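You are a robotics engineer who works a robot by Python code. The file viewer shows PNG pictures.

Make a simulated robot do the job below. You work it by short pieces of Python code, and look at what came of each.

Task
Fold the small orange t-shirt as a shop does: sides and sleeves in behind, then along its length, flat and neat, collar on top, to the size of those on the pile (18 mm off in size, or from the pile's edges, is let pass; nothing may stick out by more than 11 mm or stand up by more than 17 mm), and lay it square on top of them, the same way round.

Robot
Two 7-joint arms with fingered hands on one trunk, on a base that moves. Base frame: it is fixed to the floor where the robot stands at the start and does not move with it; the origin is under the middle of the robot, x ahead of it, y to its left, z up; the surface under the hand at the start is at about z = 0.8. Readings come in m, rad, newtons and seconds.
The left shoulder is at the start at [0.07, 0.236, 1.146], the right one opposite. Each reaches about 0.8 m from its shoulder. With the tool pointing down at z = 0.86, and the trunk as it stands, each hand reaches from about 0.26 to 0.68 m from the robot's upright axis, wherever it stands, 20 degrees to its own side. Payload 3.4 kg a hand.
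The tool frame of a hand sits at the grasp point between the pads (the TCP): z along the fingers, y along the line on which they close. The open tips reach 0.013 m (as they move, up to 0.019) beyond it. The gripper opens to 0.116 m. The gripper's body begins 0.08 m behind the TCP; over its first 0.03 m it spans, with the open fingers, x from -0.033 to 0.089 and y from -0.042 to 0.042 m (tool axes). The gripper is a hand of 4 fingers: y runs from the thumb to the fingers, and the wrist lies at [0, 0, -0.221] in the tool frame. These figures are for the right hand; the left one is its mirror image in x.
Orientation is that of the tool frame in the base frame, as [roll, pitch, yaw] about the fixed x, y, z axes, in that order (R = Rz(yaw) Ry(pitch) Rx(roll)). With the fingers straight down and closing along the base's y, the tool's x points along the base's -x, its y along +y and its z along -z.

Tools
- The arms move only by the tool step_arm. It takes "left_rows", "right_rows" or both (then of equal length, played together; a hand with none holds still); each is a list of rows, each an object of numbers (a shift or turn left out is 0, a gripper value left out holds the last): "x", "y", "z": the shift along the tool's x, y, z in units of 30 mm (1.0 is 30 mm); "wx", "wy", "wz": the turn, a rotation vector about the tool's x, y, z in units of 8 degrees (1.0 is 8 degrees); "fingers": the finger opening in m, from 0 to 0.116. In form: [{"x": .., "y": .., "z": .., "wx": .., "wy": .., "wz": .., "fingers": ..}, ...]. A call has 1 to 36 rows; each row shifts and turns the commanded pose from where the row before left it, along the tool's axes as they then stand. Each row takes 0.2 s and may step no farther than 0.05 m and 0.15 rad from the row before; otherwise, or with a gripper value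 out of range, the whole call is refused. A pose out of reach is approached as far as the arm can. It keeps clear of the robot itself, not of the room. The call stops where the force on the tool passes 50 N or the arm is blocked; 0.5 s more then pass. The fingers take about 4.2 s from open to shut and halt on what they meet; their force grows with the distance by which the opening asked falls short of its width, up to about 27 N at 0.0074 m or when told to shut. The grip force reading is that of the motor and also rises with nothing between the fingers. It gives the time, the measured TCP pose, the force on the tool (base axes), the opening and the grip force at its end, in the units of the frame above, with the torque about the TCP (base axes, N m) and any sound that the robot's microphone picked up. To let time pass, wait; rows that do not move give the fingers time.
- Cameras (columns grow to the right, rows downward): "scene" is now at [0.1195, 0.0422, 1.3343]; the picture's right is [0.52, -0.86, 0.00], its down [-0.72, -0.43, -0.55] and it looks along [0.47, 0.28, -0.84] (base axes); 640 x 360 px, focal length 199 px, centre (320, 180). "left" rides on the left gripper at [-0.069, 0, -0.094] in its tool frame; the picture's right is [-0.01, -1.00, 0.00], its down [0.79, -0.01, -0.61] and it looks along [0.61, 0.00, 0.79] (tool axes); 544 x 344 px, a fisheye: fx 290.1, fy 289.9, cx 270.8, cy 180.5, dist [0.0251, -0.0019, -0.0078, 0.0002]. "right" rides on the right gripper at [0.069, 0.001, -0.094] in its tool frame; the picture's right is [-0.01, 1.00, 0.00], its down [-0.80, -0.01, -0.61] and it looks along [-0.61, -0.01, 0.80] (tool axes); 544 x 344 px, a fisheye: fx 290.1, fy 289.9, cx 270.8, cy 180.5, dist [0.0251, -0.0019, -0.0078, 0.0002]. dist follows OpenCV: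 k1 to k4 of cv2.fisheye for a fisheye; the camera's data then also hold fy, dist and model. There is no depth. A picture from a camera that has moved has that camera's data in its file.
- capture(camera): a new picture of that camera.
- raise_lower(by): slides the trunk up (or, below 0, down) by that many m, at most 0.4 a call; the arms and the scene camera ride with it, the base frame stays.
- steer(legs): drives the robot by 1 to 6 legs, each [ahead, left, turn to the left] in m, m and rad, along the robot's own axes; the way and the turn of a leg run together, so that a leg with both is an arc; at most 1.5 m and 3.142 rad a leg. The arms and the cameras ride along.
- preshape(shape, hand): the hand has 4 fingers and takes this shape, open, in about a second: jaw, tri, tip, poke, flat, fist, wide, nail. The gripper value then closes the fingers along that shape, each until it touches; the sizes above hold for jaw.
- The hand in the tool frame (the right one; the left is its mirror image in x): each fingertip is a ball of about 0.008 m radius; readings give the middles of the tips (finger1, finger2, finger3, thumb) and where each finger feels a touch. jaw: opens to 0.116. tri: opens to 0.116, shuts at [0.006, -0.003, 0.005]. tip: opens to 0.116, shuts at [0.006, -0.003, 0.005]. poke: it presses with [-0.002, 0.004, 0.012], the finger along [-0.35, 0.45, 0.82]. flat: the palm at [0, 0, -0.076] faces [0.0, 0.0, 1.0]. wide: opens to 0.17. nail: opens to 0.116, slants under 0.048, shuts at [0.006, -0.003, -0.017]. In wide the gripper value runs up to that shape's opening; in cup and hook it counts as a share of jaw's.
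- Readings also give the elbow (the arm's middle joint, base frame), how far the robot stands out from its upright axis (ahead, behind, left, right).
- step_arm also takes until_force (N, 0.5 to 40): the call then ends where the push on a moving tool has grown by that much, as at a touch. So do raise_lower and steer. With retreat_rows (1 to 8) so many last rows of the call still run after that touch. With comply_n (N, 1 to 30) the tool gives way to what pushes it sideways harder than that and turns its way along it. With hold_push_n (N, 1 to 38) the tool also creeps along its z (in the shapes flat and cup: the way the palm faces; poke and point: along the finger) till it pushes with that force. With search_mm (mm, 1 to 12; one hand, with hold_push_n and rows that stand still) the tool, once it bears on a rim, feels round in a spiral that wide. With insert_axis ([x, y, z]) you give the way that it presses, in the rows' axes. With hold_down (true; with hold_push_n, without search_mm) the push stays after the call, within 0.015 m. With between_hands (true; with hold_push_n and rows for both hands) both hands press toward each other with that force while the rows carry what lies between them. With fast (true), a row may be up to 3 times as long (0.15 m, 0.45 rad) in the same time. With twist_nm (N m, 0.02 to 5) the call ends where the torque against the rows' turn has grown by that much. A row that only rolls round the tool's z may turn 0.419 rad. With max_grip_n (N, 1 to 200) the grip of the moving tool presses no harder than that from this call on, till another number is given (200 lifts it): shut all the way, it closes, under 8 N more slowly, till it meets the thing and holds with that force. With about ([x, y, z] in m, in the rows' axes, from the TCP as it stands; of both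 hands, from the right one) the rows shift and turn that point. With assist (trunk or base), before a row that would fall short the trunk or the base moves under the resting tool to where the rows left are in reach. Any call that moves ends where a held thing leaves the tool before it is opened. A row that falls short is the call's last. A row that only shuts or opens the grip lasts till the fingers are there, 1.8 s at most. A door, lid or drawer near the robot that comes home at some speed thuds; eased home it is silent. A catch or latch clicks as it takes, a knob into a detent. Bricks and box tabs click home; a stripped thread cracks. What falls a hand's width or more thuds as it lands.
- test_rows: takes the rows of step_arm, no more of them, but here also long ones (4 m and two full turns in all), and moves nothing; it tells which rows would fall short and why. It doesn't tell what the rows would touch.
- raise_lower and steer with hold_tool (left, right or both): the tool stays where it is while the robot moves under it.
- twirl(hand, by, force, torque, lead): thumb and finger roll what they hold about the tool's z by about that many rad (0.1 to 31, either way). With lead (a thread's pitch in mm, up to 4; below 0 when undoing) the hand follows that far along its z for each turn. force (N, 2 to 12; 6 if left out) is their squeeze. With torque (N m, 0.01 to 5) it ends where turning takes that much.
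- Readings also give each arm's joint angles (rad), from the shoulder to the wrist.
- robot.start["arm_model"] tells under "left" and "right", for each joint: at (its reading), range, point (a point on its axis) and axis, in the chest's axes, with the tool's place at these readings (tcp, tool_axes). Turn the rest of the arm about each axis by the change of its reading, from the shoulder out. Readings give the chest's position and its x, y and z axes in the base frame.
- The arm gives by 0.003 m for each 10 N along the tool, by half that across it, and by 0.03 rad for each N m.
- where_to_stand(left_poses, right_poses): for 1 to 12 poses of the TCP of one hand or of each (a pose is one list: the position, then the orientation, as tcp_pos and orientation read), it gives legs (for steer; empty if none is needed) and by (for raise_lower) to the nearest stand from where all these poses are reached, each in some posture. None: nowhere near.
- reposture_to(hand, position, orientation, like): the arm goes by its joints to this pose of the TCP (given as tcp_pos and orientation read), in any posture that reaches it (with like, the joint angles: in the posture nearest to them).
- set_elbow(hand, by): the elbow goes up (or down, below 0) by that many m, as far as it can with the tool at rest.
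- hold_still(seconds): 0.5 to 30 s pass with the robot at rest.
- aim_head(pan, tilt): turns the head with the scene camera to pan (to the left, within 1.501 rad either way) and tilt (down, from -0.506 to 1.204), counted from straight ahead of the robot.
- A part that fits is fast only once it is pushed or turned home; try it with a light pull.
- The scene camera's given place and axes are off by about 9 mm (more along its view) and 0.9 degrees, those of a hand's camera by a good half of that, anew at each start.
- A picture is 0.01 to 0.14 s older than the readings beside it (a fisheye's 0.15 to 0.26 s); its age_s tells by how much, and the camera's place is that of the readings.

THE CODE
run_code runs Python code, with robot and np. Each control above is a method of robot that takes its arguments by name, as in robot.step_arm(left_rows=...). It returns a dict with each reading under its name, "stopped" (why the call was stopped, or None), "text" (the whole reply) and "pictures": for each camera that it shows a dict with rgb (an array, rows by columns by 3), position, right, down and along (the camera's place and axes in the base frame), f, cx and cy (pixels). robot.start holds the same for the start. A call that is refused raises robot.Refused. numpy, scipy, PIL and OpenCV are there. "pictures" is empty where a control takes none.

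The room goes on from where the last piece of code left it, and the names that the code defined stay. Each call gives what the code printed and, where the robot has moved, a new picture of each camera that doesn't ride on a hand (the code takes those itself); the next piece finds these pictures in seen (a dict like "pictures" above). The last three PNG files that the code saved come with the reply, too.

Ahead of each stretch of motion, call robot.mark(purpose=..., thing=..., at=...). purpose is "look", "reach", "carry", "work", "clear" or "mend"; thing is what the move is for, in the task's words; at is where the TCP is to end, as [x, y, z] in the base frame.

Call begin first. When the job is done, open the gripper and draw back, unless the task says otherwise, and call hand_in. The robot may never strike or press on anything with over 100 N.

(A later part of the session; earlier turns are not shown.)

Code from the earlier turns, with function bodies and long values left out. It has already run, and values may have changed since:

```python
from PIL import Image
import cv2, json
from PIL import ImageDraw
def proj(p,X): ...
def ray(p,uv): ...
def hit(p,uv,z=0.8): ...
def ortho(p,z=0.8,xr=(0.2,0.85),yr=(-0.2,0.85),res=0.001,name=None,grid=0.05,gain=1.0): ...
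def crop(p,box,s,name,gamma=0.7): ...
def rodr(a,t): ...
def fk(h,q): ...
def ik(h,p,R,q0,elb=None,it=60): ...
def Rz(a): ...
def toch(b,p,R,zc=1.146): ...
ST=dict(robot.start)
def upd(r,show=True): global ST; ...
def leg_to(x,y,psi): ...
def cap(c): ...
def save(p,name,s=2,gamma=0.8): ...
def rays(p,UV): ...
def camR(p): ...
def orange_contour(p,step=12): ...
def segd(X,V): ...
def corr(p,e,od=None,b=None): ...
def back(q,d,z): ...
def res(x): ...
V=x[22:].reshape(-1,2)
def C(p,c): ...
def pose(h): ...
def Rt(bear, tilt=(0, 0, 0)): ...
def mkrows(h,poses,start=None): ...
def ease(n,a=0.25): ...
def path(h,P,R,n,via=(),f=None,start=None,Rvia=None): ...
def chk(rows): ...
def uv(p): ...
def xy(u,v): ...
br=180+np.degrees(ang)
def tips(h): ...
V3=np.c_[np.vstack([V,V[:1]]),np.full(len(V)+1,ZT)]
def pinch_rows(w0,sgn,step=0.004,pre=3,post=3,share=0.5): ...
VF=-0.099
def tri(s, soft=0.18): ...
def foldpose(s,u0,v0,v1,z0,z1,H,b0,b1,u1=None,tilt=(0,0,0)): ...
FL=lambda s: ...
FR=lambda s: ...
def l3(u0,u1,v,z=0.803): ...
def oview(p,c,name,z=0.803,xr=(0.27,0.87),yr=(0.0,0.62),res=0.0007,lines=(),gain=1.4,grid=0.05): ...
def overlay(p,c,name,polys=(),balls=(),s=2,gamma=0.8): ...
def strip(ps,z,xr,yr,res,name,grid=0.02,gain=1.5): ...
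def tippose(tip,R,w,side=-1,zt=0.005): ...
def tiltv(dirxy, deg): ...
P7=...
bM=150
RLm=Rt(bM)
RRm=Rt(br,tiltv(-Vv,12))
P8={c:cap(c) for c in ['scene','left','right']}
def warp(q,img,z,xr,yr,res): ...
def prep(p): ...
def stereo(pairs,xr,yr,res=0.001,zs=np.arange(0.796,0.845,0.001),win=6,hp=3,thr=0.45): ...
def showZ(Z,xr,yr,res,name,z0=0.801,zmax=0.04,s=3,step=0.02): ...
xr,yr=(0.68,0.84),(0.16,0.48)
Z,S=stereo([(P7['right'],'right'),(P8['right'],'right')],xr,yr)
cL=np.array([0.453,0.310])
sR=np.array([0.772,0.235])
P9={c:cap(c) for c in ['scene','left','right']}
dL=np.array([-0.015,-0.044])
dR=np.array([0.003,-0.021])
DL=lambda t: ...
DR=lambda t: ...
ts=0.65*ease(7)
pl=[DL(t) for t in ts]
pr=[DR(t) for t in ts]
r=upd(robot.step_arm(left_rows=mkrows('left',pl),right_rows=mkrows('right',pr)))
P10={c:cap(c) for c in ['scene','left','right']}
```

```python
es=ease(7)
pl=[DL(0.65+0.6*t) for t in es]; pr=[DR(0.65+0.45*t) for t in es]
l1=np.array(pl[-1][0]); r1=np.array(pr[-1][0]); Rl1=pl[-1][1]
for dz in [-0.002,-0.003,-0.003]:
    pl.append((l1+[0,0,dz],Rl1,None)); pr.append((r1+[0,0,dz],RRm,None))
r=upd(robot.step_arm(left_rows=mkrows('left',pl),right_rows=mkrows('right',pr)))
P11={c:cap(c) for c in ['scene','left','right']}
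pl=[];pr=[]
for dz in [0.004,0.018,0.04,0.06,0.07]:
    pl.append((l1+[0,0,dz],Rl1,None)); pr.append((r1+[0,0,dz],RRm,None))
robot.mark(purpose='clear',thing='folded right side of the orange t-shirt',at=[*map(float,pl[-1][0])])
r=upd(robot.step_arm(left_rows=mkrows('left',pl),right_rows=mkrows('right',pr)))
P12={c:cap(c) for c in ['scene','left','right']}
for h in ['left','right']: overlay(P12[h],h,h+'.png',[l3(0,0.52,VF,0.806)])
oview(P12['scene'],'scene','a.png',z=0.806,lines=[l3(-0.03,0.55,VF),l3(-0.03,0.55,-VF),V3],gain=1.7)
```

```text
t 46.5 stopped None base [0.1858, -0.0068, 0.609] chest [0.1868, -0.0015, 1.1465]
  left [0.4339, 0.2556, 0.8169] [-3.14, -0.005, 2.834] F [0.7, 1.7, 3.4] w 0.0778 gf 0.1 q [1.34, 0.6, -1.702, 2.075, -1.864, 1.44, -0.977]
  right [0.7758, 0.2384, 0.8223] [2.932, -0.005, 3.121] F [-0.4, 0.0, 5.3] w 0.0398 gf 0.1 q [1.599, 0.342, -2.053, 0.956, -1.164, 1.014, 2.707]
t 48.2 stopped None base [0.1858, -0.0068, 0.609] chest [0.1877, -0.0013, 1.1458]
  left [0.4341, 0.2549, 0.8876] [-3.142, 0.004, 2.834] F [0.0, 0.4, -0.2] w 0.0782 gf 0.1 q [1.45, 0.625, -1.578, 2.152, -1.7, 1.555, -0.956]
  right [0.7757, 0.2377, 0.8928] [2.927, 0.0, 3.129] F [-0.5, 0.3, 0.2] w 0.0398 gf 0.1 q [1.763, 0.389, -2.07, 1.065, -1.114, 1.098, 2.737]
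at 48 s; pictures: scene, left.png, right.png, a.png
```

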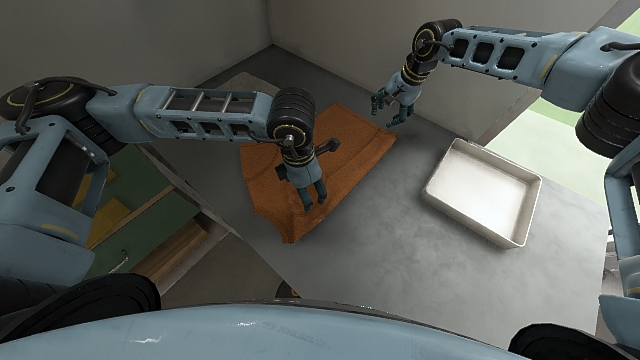

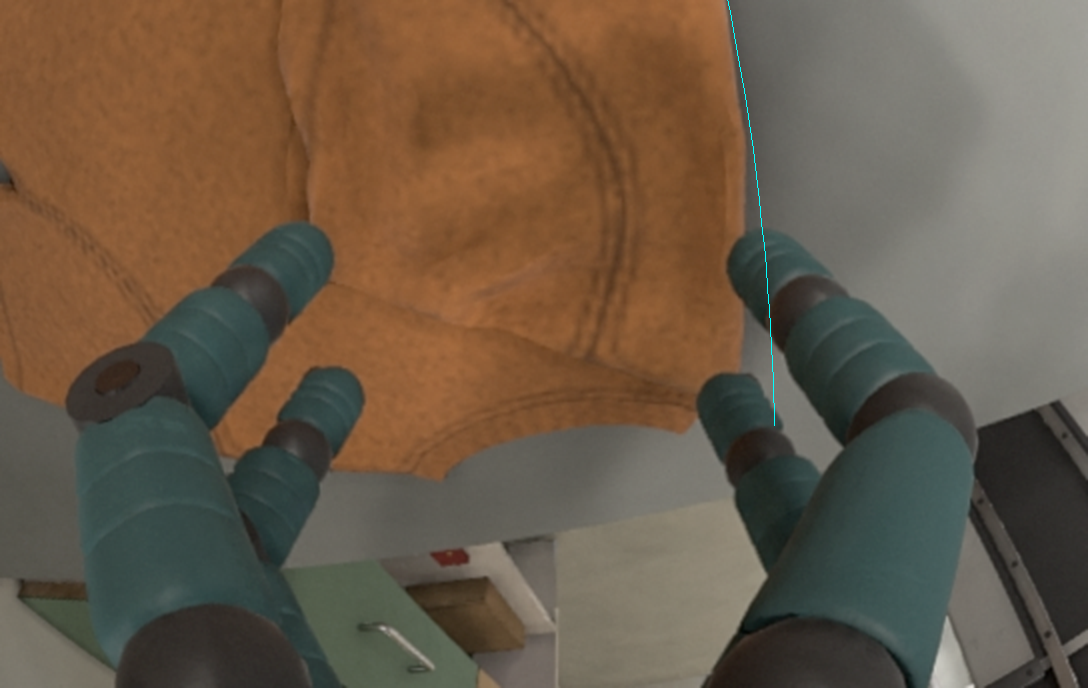

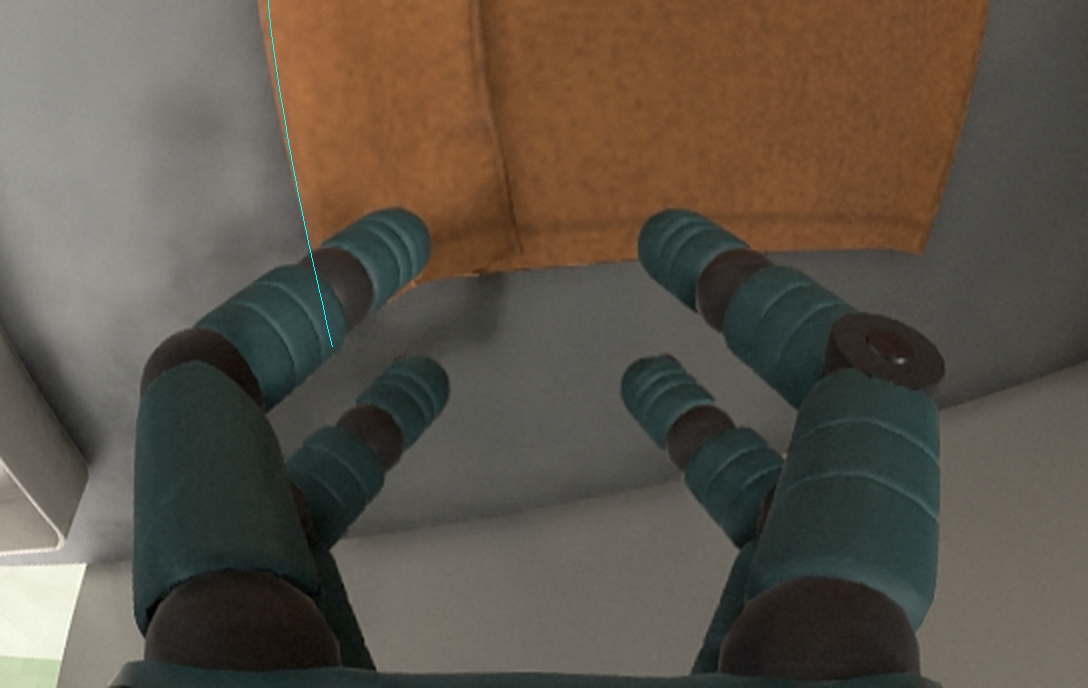

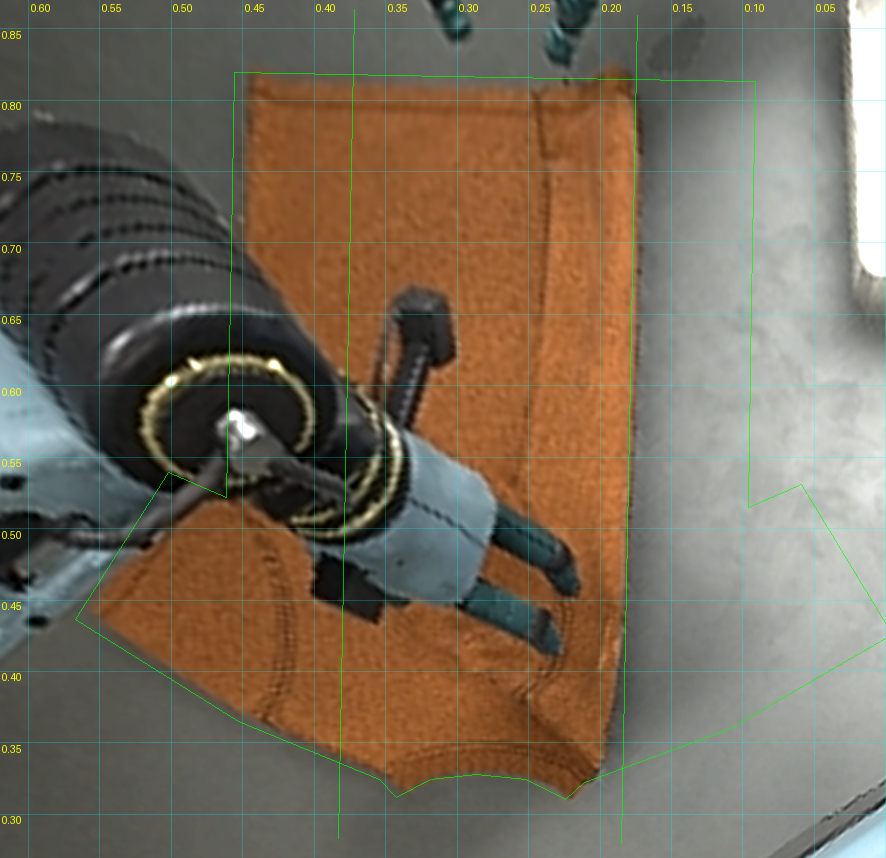

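```python
robot.mark(purpose='reach',thing='left sleeve and left hem corner of the orange t-shirt',at=[0.457,0.52,0.815])
leg=leg_to(0.186,0.200,ST['robot x, y, heading'][2]); print(leg)
r=upd(robot.steer(legs=[leg]))
P13={c:cap(c) for c in ['scene','left','right']}
for h in ['left','right']: overlay(P13[h],h,h+'.png',[V3])
oview(P13['scene'],'scene','a.png',z=0.804,lines=[l3(-0.03,0.55,VF),l3(-0.03,0.55,-VF),V3],gain=1.7)
```

```text
[0.11846347242752642, 0.169507184804694, 0.0]
t 50.2 stopped None base [0.185, 0.2024, 0.608] chest [0.1896, 0.2024, 1.1464]
  left [0.436, 0.4584, 0.887] [-3.14, 0.003, 2.836] F [0.4, -0.4, 0.3] w 0.0782 gf 0.0 q [1.475, 0.621, -1.602, 2.149, -1.688, 1.538, -0.955]
  right [0.7771, 0.4422, 0.892] [2.929, 0.0, 3.131] F [-0.3, -0.1, 0.4] w 0.0398 gf 0.1 q [1.761, 0.387, -2.068, 1.063, -1.114, 1.096, 2.737]
at 50 s; pictures: scene, left.png, right.png, a.png
```

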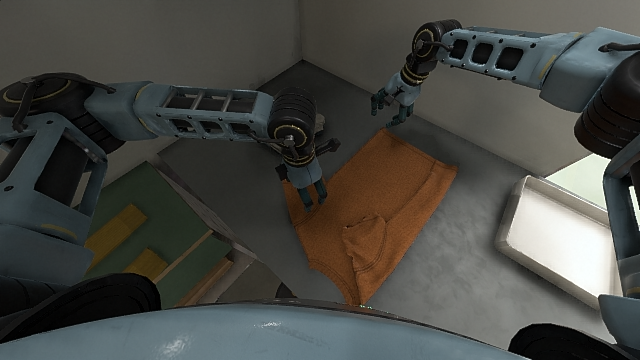

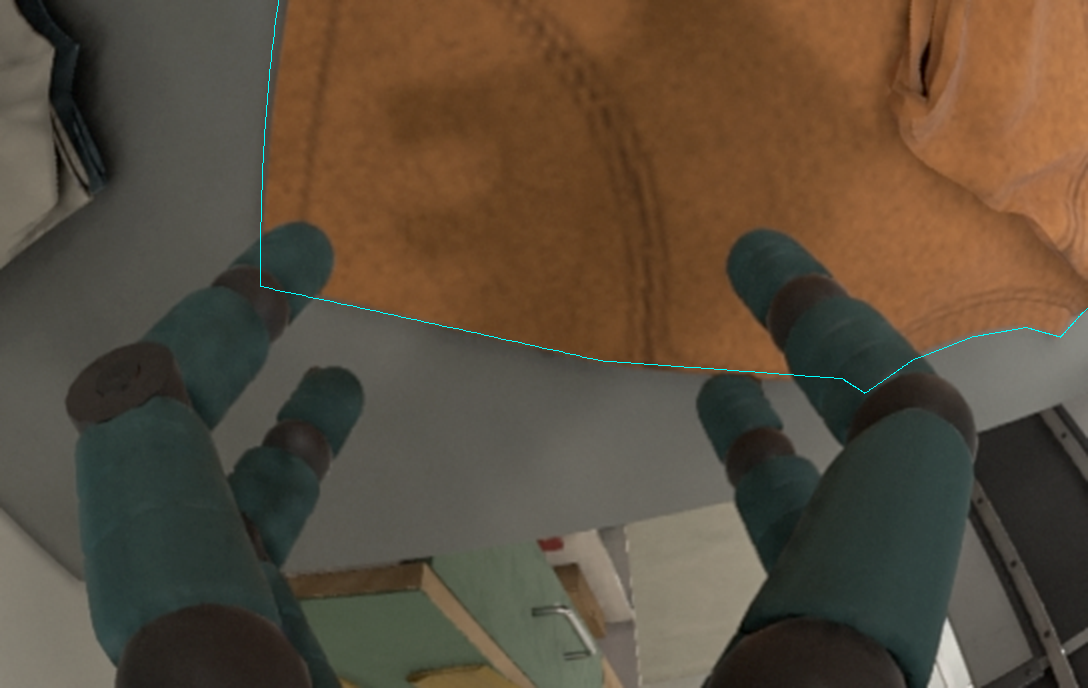

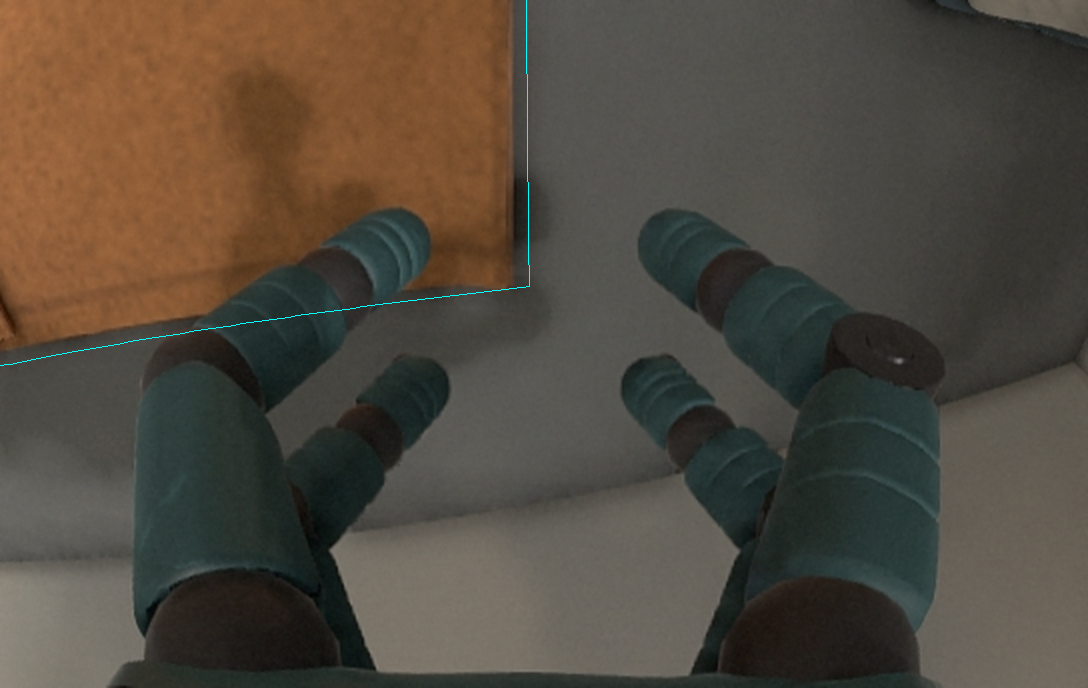

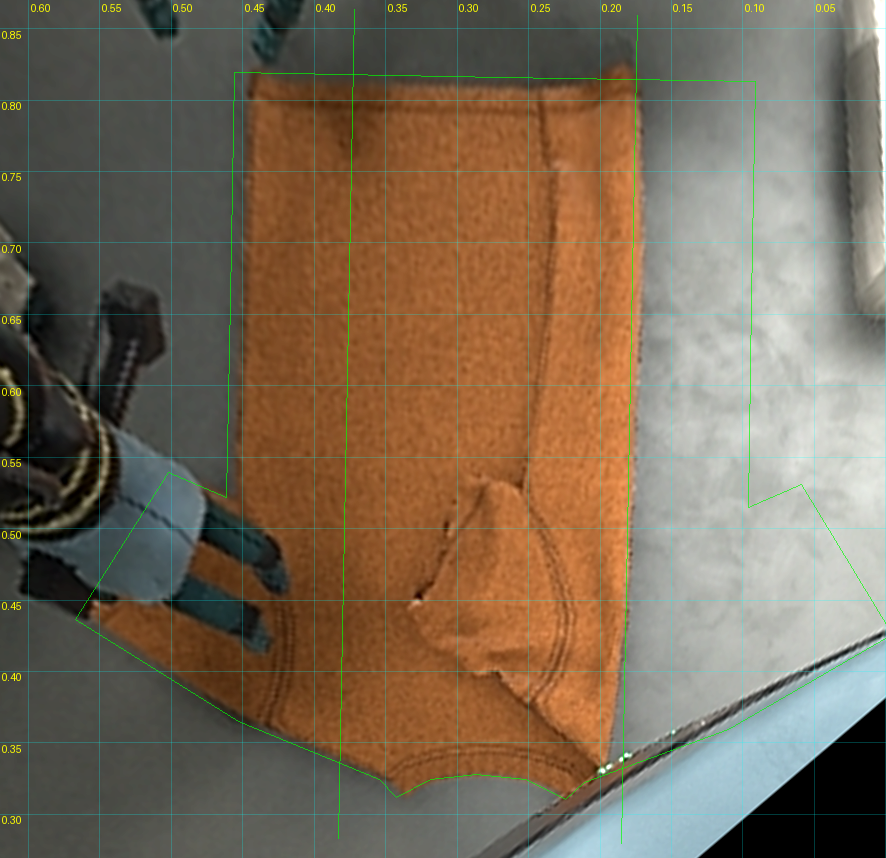

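```python
xr,yr=(0.3,0.6),(0.16,0.46)
Z,S=stereo([(P11['left'],'left'),(P12['left'],'left'),(P13['left'],'left'),(P13['scene'],'scene')],xr,yr,zs=np.arange(0.792,0.845,0.001),thr=0.25,win=5); showZ(Z,xr,yr,0.001,'a.png')
crop(P13['left'],(400,0,544,180),6,'b.png',0.9)
crop(P13['scene'],(320,190,420,300),10,'c.png',0.9)
```

```text
at 50 s; pictures: a.png, b.png, c.png
```

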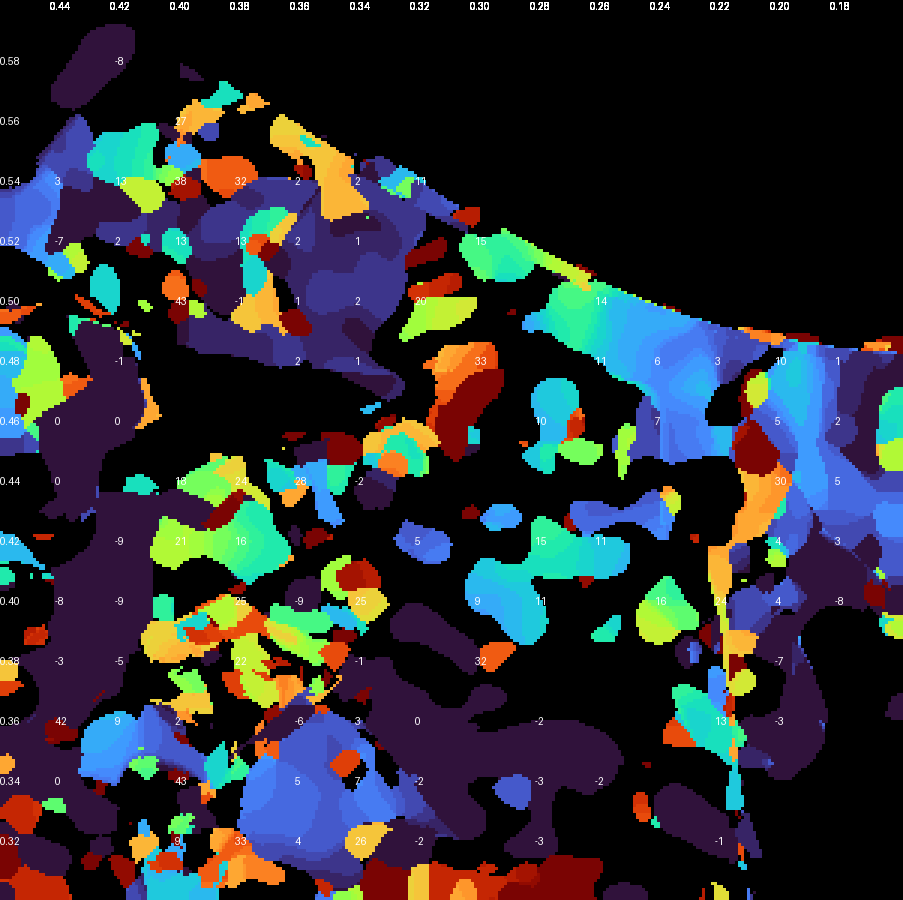

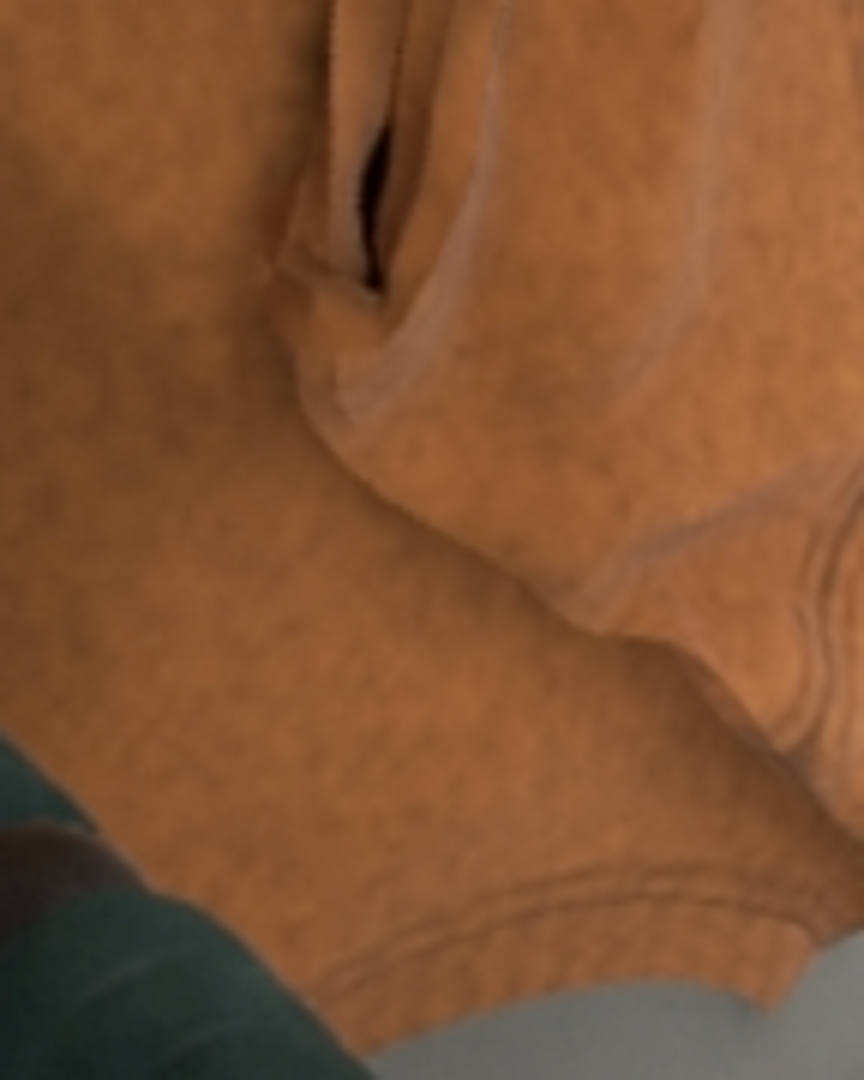

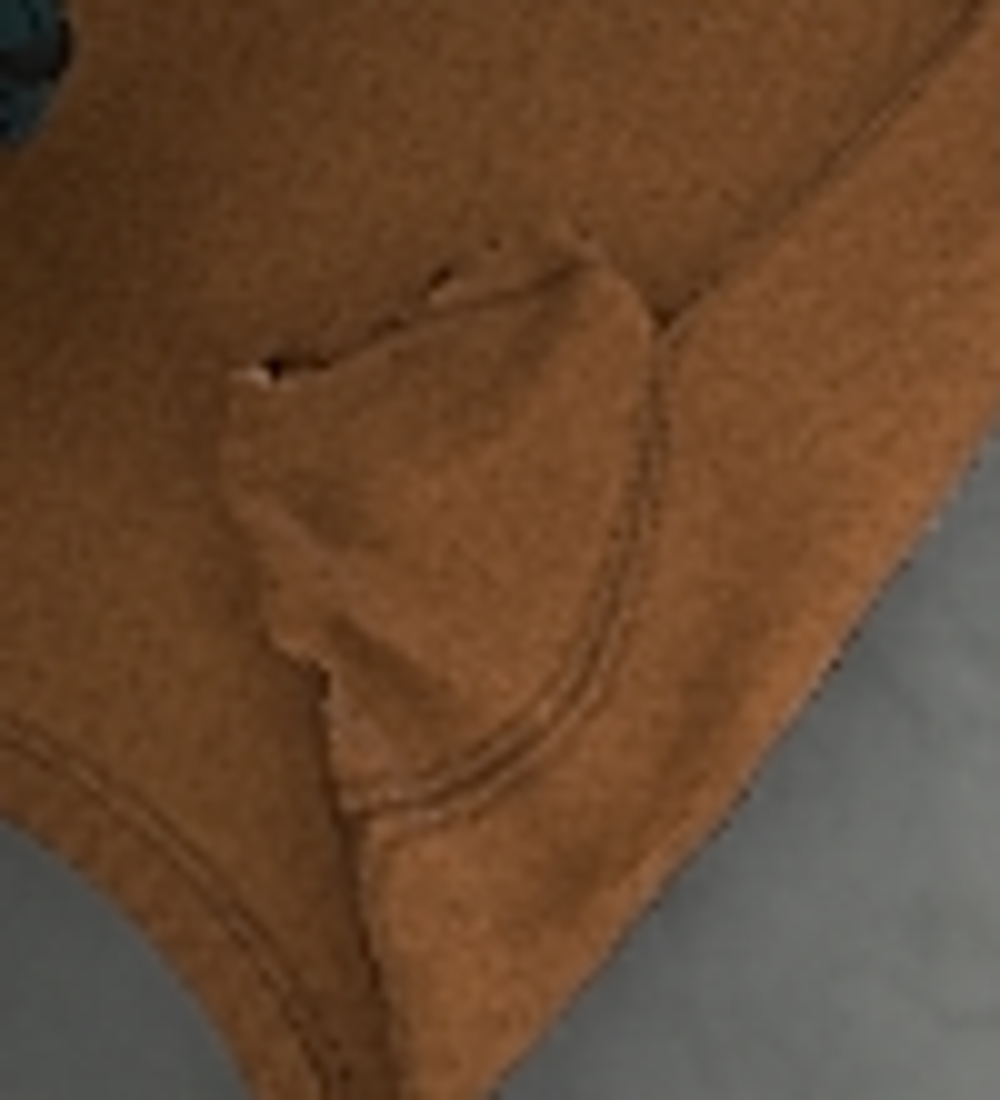

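```python
W1=0.028; hb1=W1/2+0.008
A2,B2=V[14],V[15]; e2=(B2-A2)/np.linalg.norm(B2-A2); n2=np.array([e2[1],-e2[0]])  # inward
bl2=np.degrees(np.arctan2(e2[1],e2[0]))+180; print(e2,n2,bl2)
gl2=A2+0.042*e2+(0.002+hb1-0.012)*n2; gr2=np.array([0.784,0.450-(hb1-0.012)]); br2=178.5
pl=path('left',[*gl2,0.842],Rt(bl2),10,f=W1,via=[(0.452,0.51,0.872)]); pr=path('right',[*gr2,0.842],Rt(br2),10,f=W1)
L=mkrows('left',pl); Rr=mkrows('right',pr); print(chk(L),chk(Rr))
tl=pl+[([*gl2,0.814],Rt(bl2),None),([0.45,0.378,0.95],Rt(179),None),([0.45,0.22,0.825],Rt(210),None)]
tr=pr+[([*gr2,0.814],Rt(br2),None),([0.783,0.366,0.87],Rt(br2),None),([0.782,0.30,0.82],Rt(br2),None)]
t=robot.test_rows(left_rows=mkrows('left',tl),right_rows=mkrows('right',tr))['text']; print(t)
if t.startswith('every row'):
    r=upd(robot.step_arm(left_rows=L,right_rows=Rr))
    P14={c:cap(c) for c in ['scene','left','right']}
    for h in ['left','right']:
        T=tips(h); G=T.copy(); G[:,2]=0.804
        overlay(P14[h],h,h+'.png',[V3],list(G))
```

```text
[ 0.8433 -0.5375] [-0.5375 -0.8433] 147.48800506946506
(np.float64(0.012969144544624837), np.float64(0.03366877084018119)) (np.float64(0.006495657104904021), np.float64(0.027406436039244177))
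every row is in reach
left fingertips at the last pose, as now bent (base frame): [[0.443, 0.27, 0.82], [0.41, 0.251, 0.82], [0.457, 0.169, 0.82], [0.489, 0.188, 0.82]]
right fingertips at the last pose, as now bent (base frame): [[0.764, 0.328, 0.816], [0.802, 0.327, 0.815], [0.8, 0.271, 0.815], [0.762, 0.271, 0.815]]
t 52.6 stopped None base [0.185, 0.2024, 0.606] chest [0.1895, 0.2017, 1.1464]
  left [0.4653, 0.5339, 0.8422] [3.14, 0.004, 2.576] F [-0.1, 0.0, 0.5] w 0.0275 gf 0.1 q [1.417, 0.705, -1.655, 1.936, -1.752, 1.438, -1.496]
  right [0.7836, 0.4399, 0.8425] [-3.14, 0.0, 3.117] F [-0.3, 0.1, 0.5] w 0.027 gf 0.1 q [1.593, 0.113, -2.11, 0.614, -1.11, 1.288, 2.632]
at 53 s; pictures: scene, left.png, right.png
```

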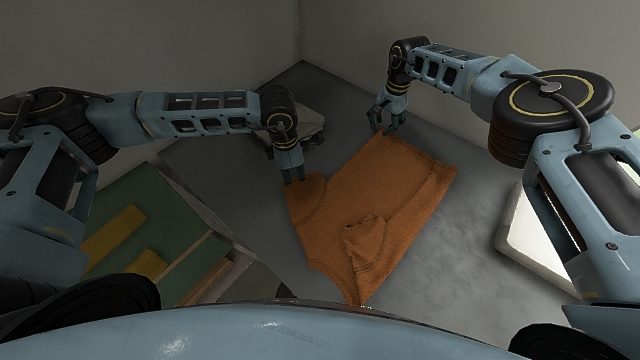

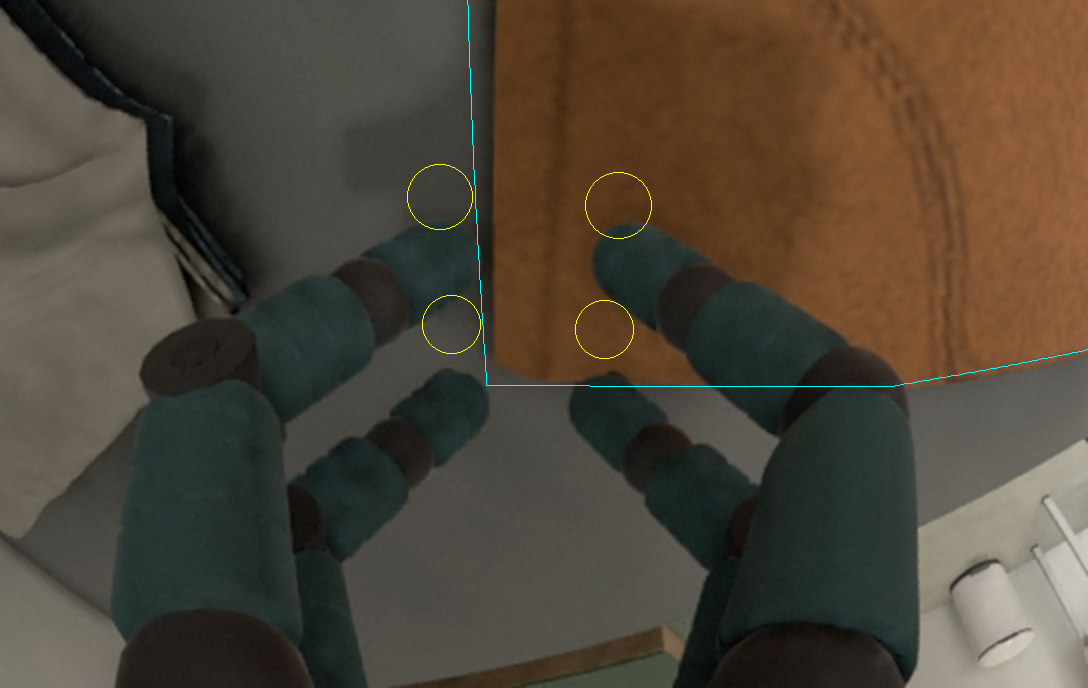

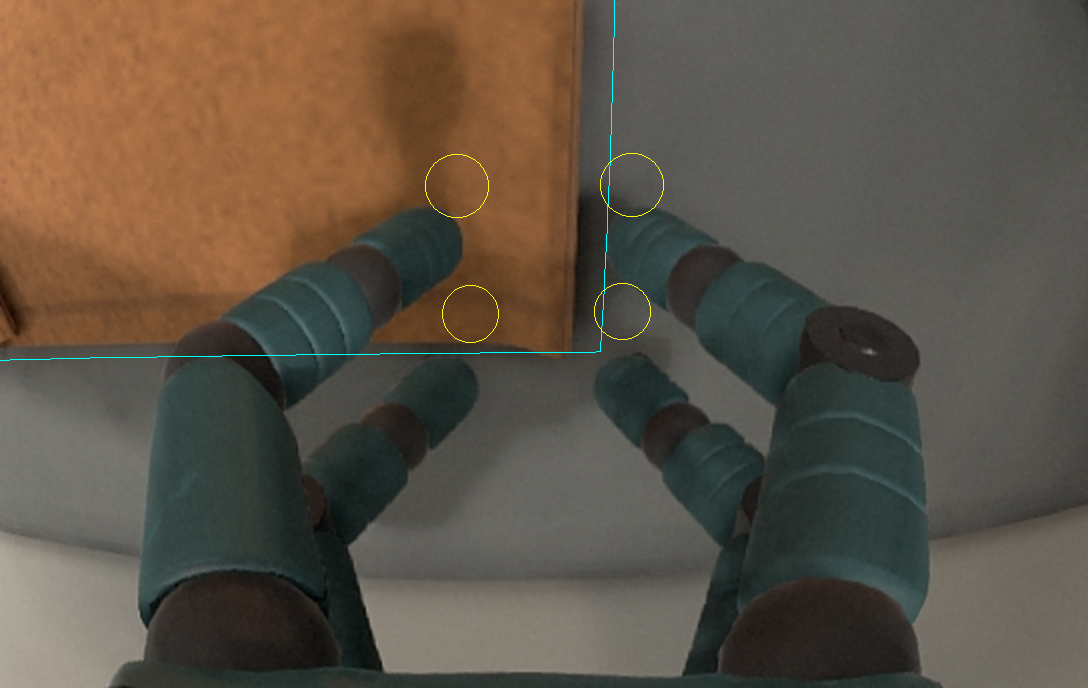

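```python
gl2=gl2+0.003*n2; gr2=gr2+[0.001,-0.002]
zs=[0.834,0.827,0.822,0.818,0.815,0.812]
L=mkrows('left',[([*gl2,z],Rt(bl2),None) for z in zs]); Rr=mkrows('right',[([*gr2,z],Rt(br2),None) for z in zs])
r=upd(robot.step_arm(left_rows=L,right_rows=Rr,until_force=4))
if max(ST['left_tcp_pos'][2],ST['right_tcp_pos'][2])<0.8175:
    robot.mark(purpose='work',thing='pinch the left sleeve and left hem corner of the orange t-shirt',at=[*map(float,gl2+0.01*n2),0.813])
    r=upd(robot.step_arm(left_rows=pinch_rows(W1,-1,share=0.4),right_rows=pinch_rows(W1,-1,share=0.4),hold_push_n=6.5))
P15={c:cap(c) for c in ['left','right']}
for c in P15: save(P15[c],c+'.png',gamma=0.7)
```

```text
t 54.9 stopped stopped in row 6 (left hand): the force on the tool changed by as much as was asked; the commanded pose now lies on the row's line, as far along as the tool got base [0.185, 0.2024, 0.606] chest [0.1891, 0.2014, 1.1463]
  left [0.4644, 0.5321, 0.8154] [-3.14, -0.004, 2.571] F [0.0, 0.1, 2.0] w 0.0284 gf 0.0 q [1.372, 0.684, -1.688, 1.902, -1.799, 1.398, -1.503]
  right [0.7858, 0.4382, 0.8155] [-3.138, 0.002, 3.115] F [0.0, 0.1, 1.3] w 0.028 gf 0.1 q [1.517, 0.072, -2.11, 0.51, -1.115, 1.267, 2.587]
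t 57.6 stopped None base [0.185, 0.2025, 0.608] chest [0.1885, 0.2019, 1.1465]
  left [0.4584, 0.5237, 0.8118] [3.138, -0.004, 2.571] F [2.5, 3.1, 6.6] w 0.0132 gf 27.1 q [1.363, 0.682, -1.696, 1.934, -1.824, 1.396, -1.464]
  right [0.7851, 0.4279, 0.8119] [3.142, 0.004, 3.117] F [-0.5, 3.8, 6.5] w 0.015 gf 27.6 q [1.546, 0.145, -2.121, 0.642, -1.129, 1.225, 2.632]
at 58 s; pictures: scene, left.png, right.png
```

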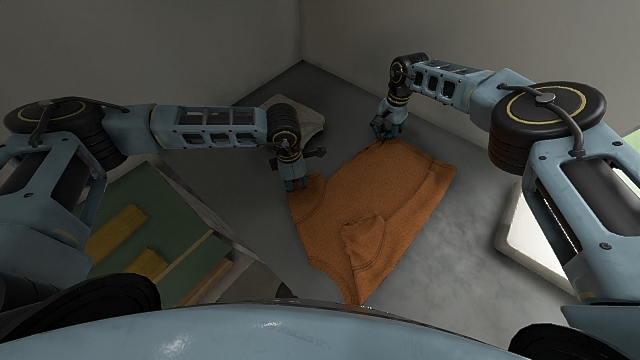

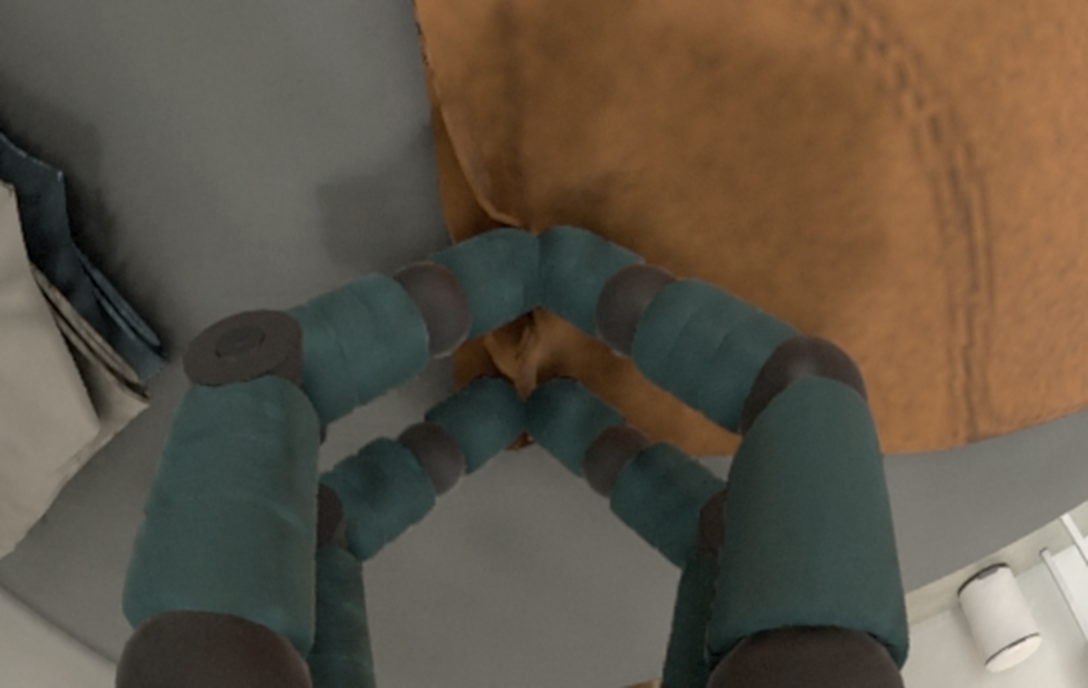

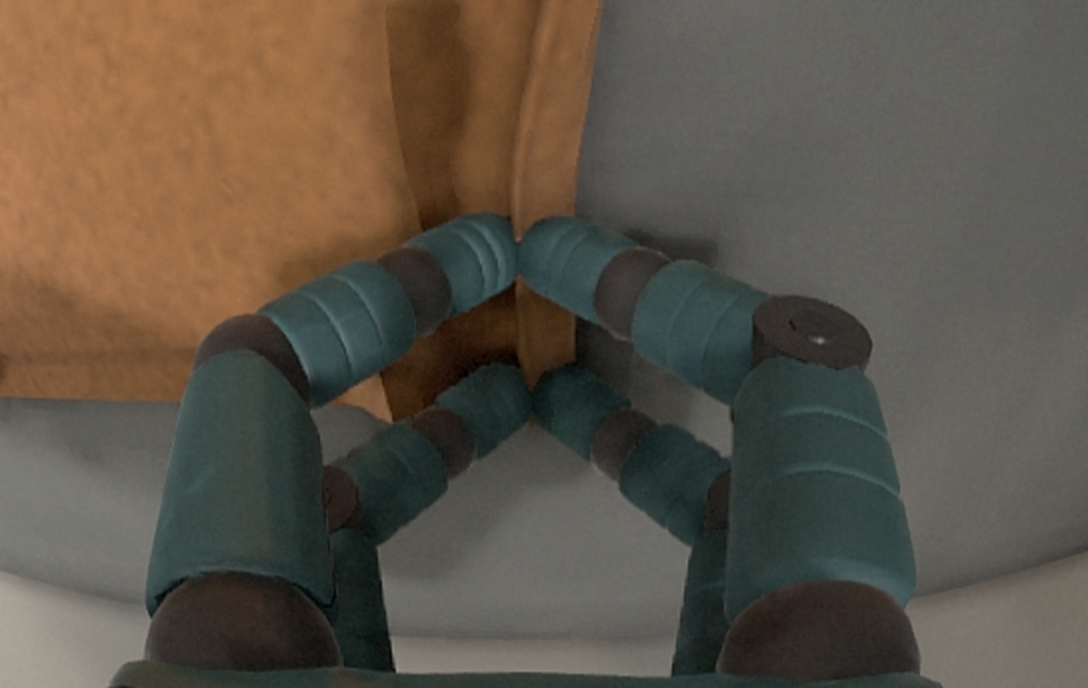

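```python
pL,_=pose('left'); pR,_=pose('right'); uL,vL=uv(pL); uR,vR=uv(pR); print(uL,vL,uR,vR)
FL=lambda s:foldpose(s,uL,vL,-0.045,0.815,0.828,0.13,bl2,2*br-bl2,u1=uL-0.002)
FR=lambda s:foldpose(s,uR,vR,0.030,0.815,0.821,0.05,br2,br2)
ss=0.45*ease(11)
L=mkrows('left',[FL(s) for s in ss]); Rr=mkrows('right',[FR(s) for s in ss]); print(chk(L),chk(Rr))
robot.mark(purpose='work',thing='fold the left side and sleeve of the orange t-shirt in',at=[*map(float,FL(1)[0])])
r=upd(robot.step_arm(left_rows=L,right_rows=Rr))
P16={c:cap(c) for c in ['scene','left','right']}
crop(P16['scene'],(240,90,480,310),5,'scene.png',0.7)
for c in ['left','right']: save(P16[c],c+'.png',gamma=0.7)
```

```text
0.1424987768654745 0.24315564684342358 0.470962606273586 0.1535897896736344
(np.float64(0.022693440898286125), np.float64(0.0582400866751074)) (np.float64(0.009235911597755539), np.float64(0.004322362254324775))
t 59.8 stopped stopped in row 5 (left hand): the held thing left the tool; the commanded pose is now the measured one base [0.185, 0.2024, 0.606] chest [0.1896, 0.2015, 1.1464]
  left [0.4572, 0.4807, 0.8598] [-3.138, 0.002, 2.738] F [0.2, 0.4, -0.2] w 0.0 gf 3.7 q [1.415, 0.62, -1.62, 2.03, -1.747, 1.499, -1.162]
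  right [0.7845, 0.4084, 0.8307] [3.136, -0.003, 3.116] F [-0.6, 0.6, -0.3] w 0.0149 gf 26.8 q [1.637, 0.271, -2.131, 0.862, -1.145, 1.208, 2.698]
at 61 s; pictures: scene, scene.png, left.png, right.png
```

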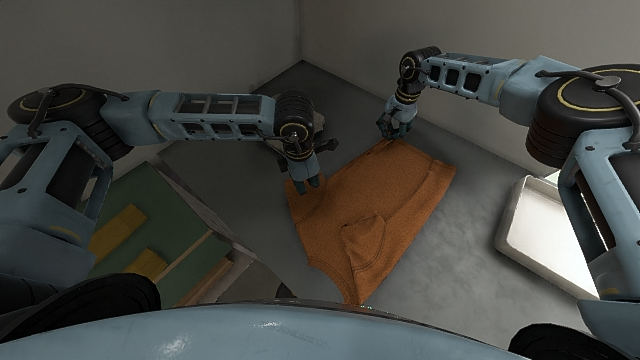

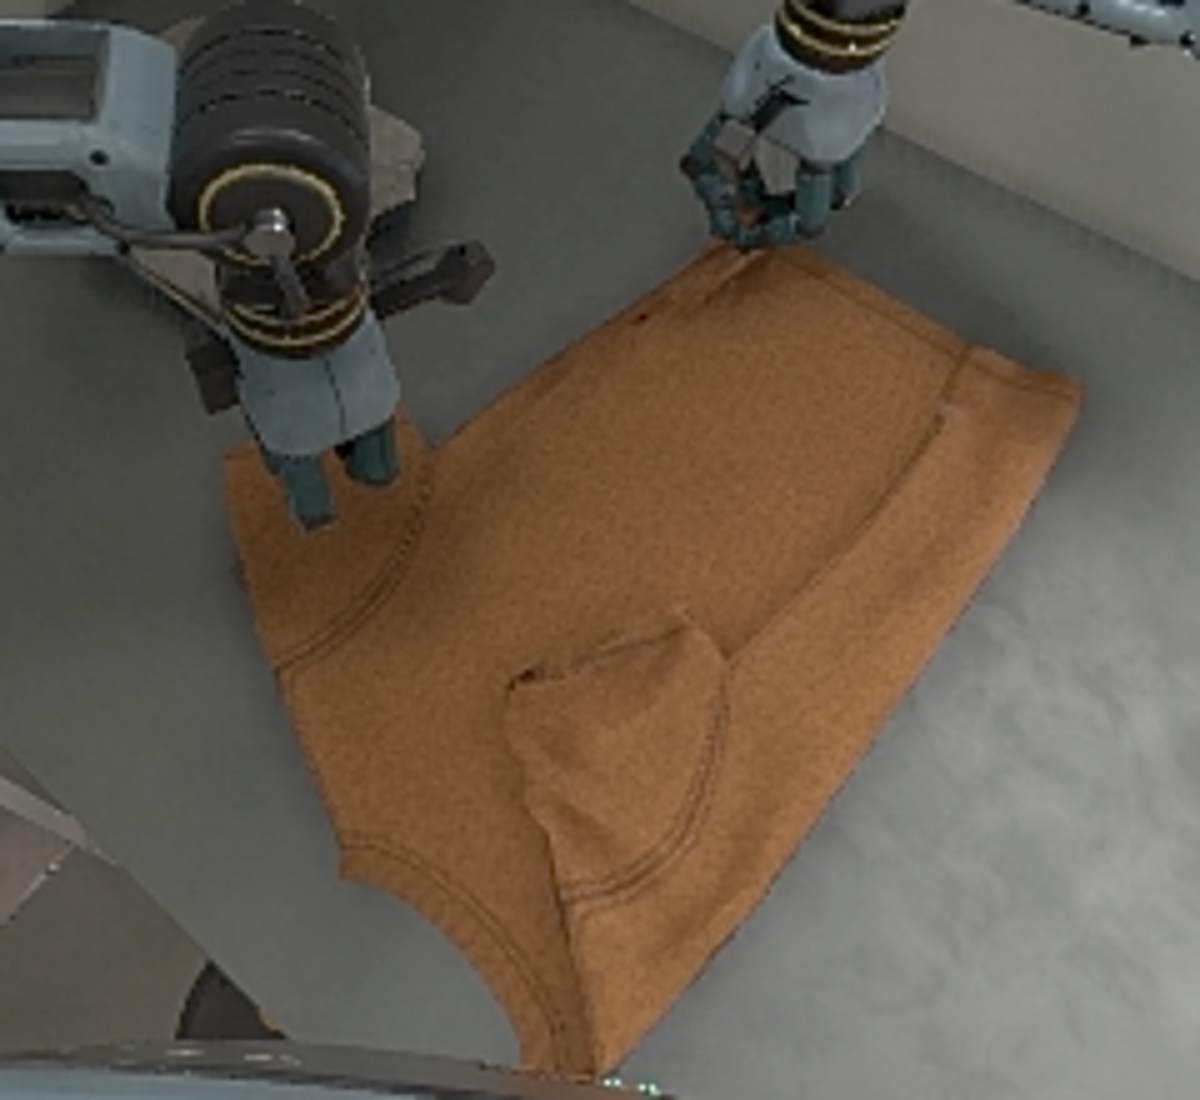

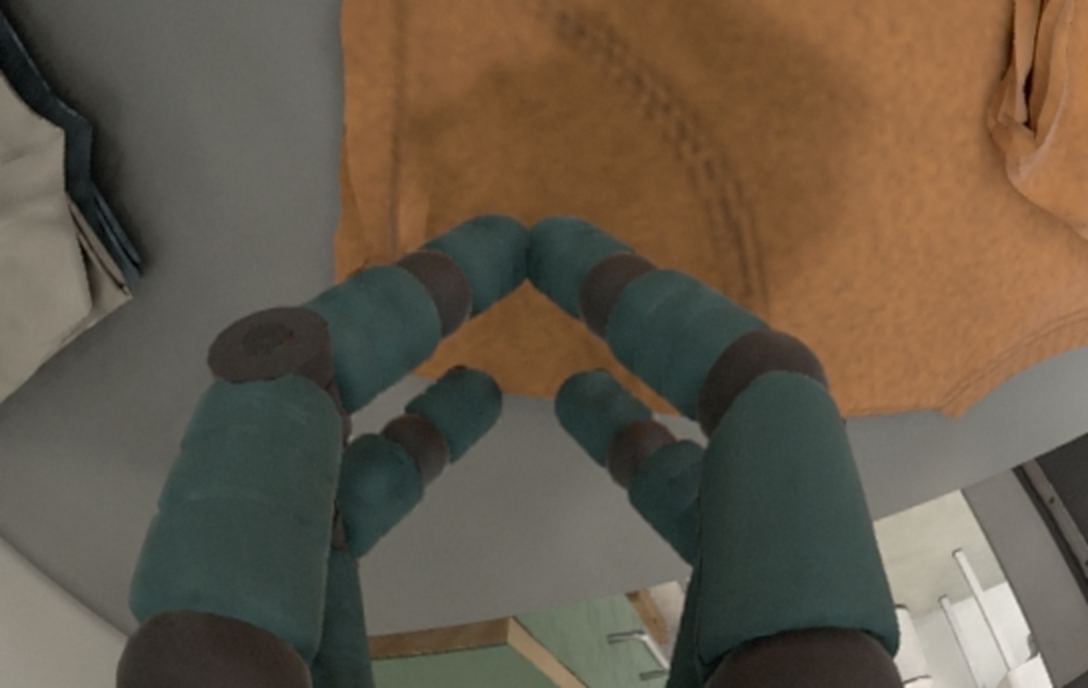

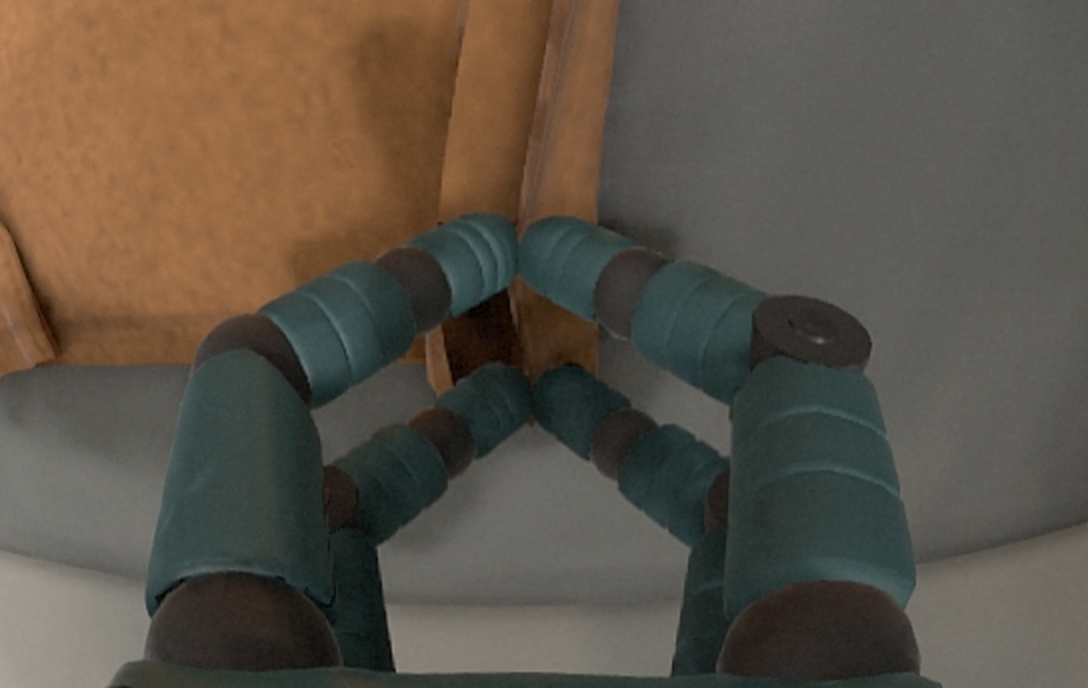

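```python
oview(P16['left'],'left','a.png',z=0.804,xr=(0.36,0.58),yr=(0.42,0.66),res=0.0003,lines=[V3],grid=0.02,gain=1.8)
oview(P16['scene'],'scene','b.png',z=0.804,lines=[l3(-0.03,0.55,VF),l3(-0.03,0.55,-VF),V3],gain=1.7)
```

```text
at 61 s; pictures: a.png, b.png
```

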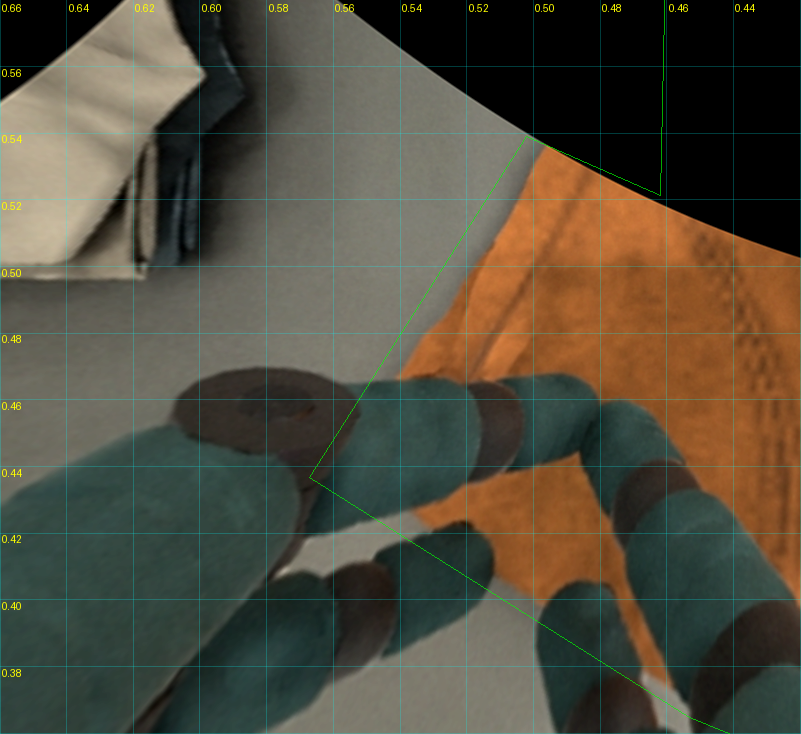

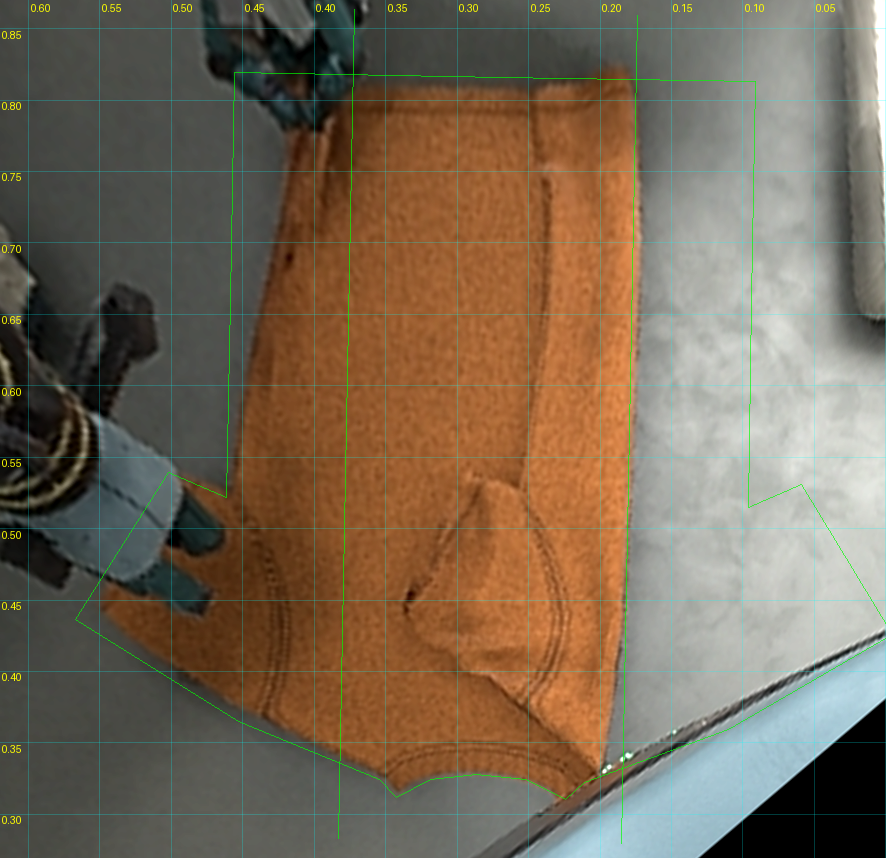

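```python
W2=0.032; hb2=0.024
gl2=A2+0.040*e2+(0.009+hb2)*n2
pl=path('left',[*gl2,0.835],Rt(bl2),7,f=W2)
robot.mark(purpose='mend',thing='grip the left sleeve of the orange t-shirt again',at=[*map(float,gl2),0.815])
r=upd(robot.step_arm(left_rows=mkrows('left',pl)))
P17={'left':cap('left')}
T=tips('left'); G=T.copy(); G[:,2]=0.804
overlay(P17['left'],'left','left.png',[V3],list(G),gamma=0.7)
```

```text
t 62.6 stopped None base [0.185, 0.2024, 0.606] chest [0.1895, 0.2015, 1.1464]
  left [0.4522, 0.5178, 0.8347] [-3.14, -0.005, 2.576] F [0.0, 0.0, 0.2] w 0.0317 gf 0.1 q [1.389, 0.703, -1.66, 1.993, -1.784, 1.445, -1.436]
  right [0.7844, 0.4084, 0.8306] [3.136, -0.003, 3.116] F [-0.5, 0.4, -0.4] w 0.0148 gf 26.8 q [1.637, 0.271, -2.131, 0.862, -1.145, 1.208, 2.698]
at 63 s; pictures: scene, left.png
```

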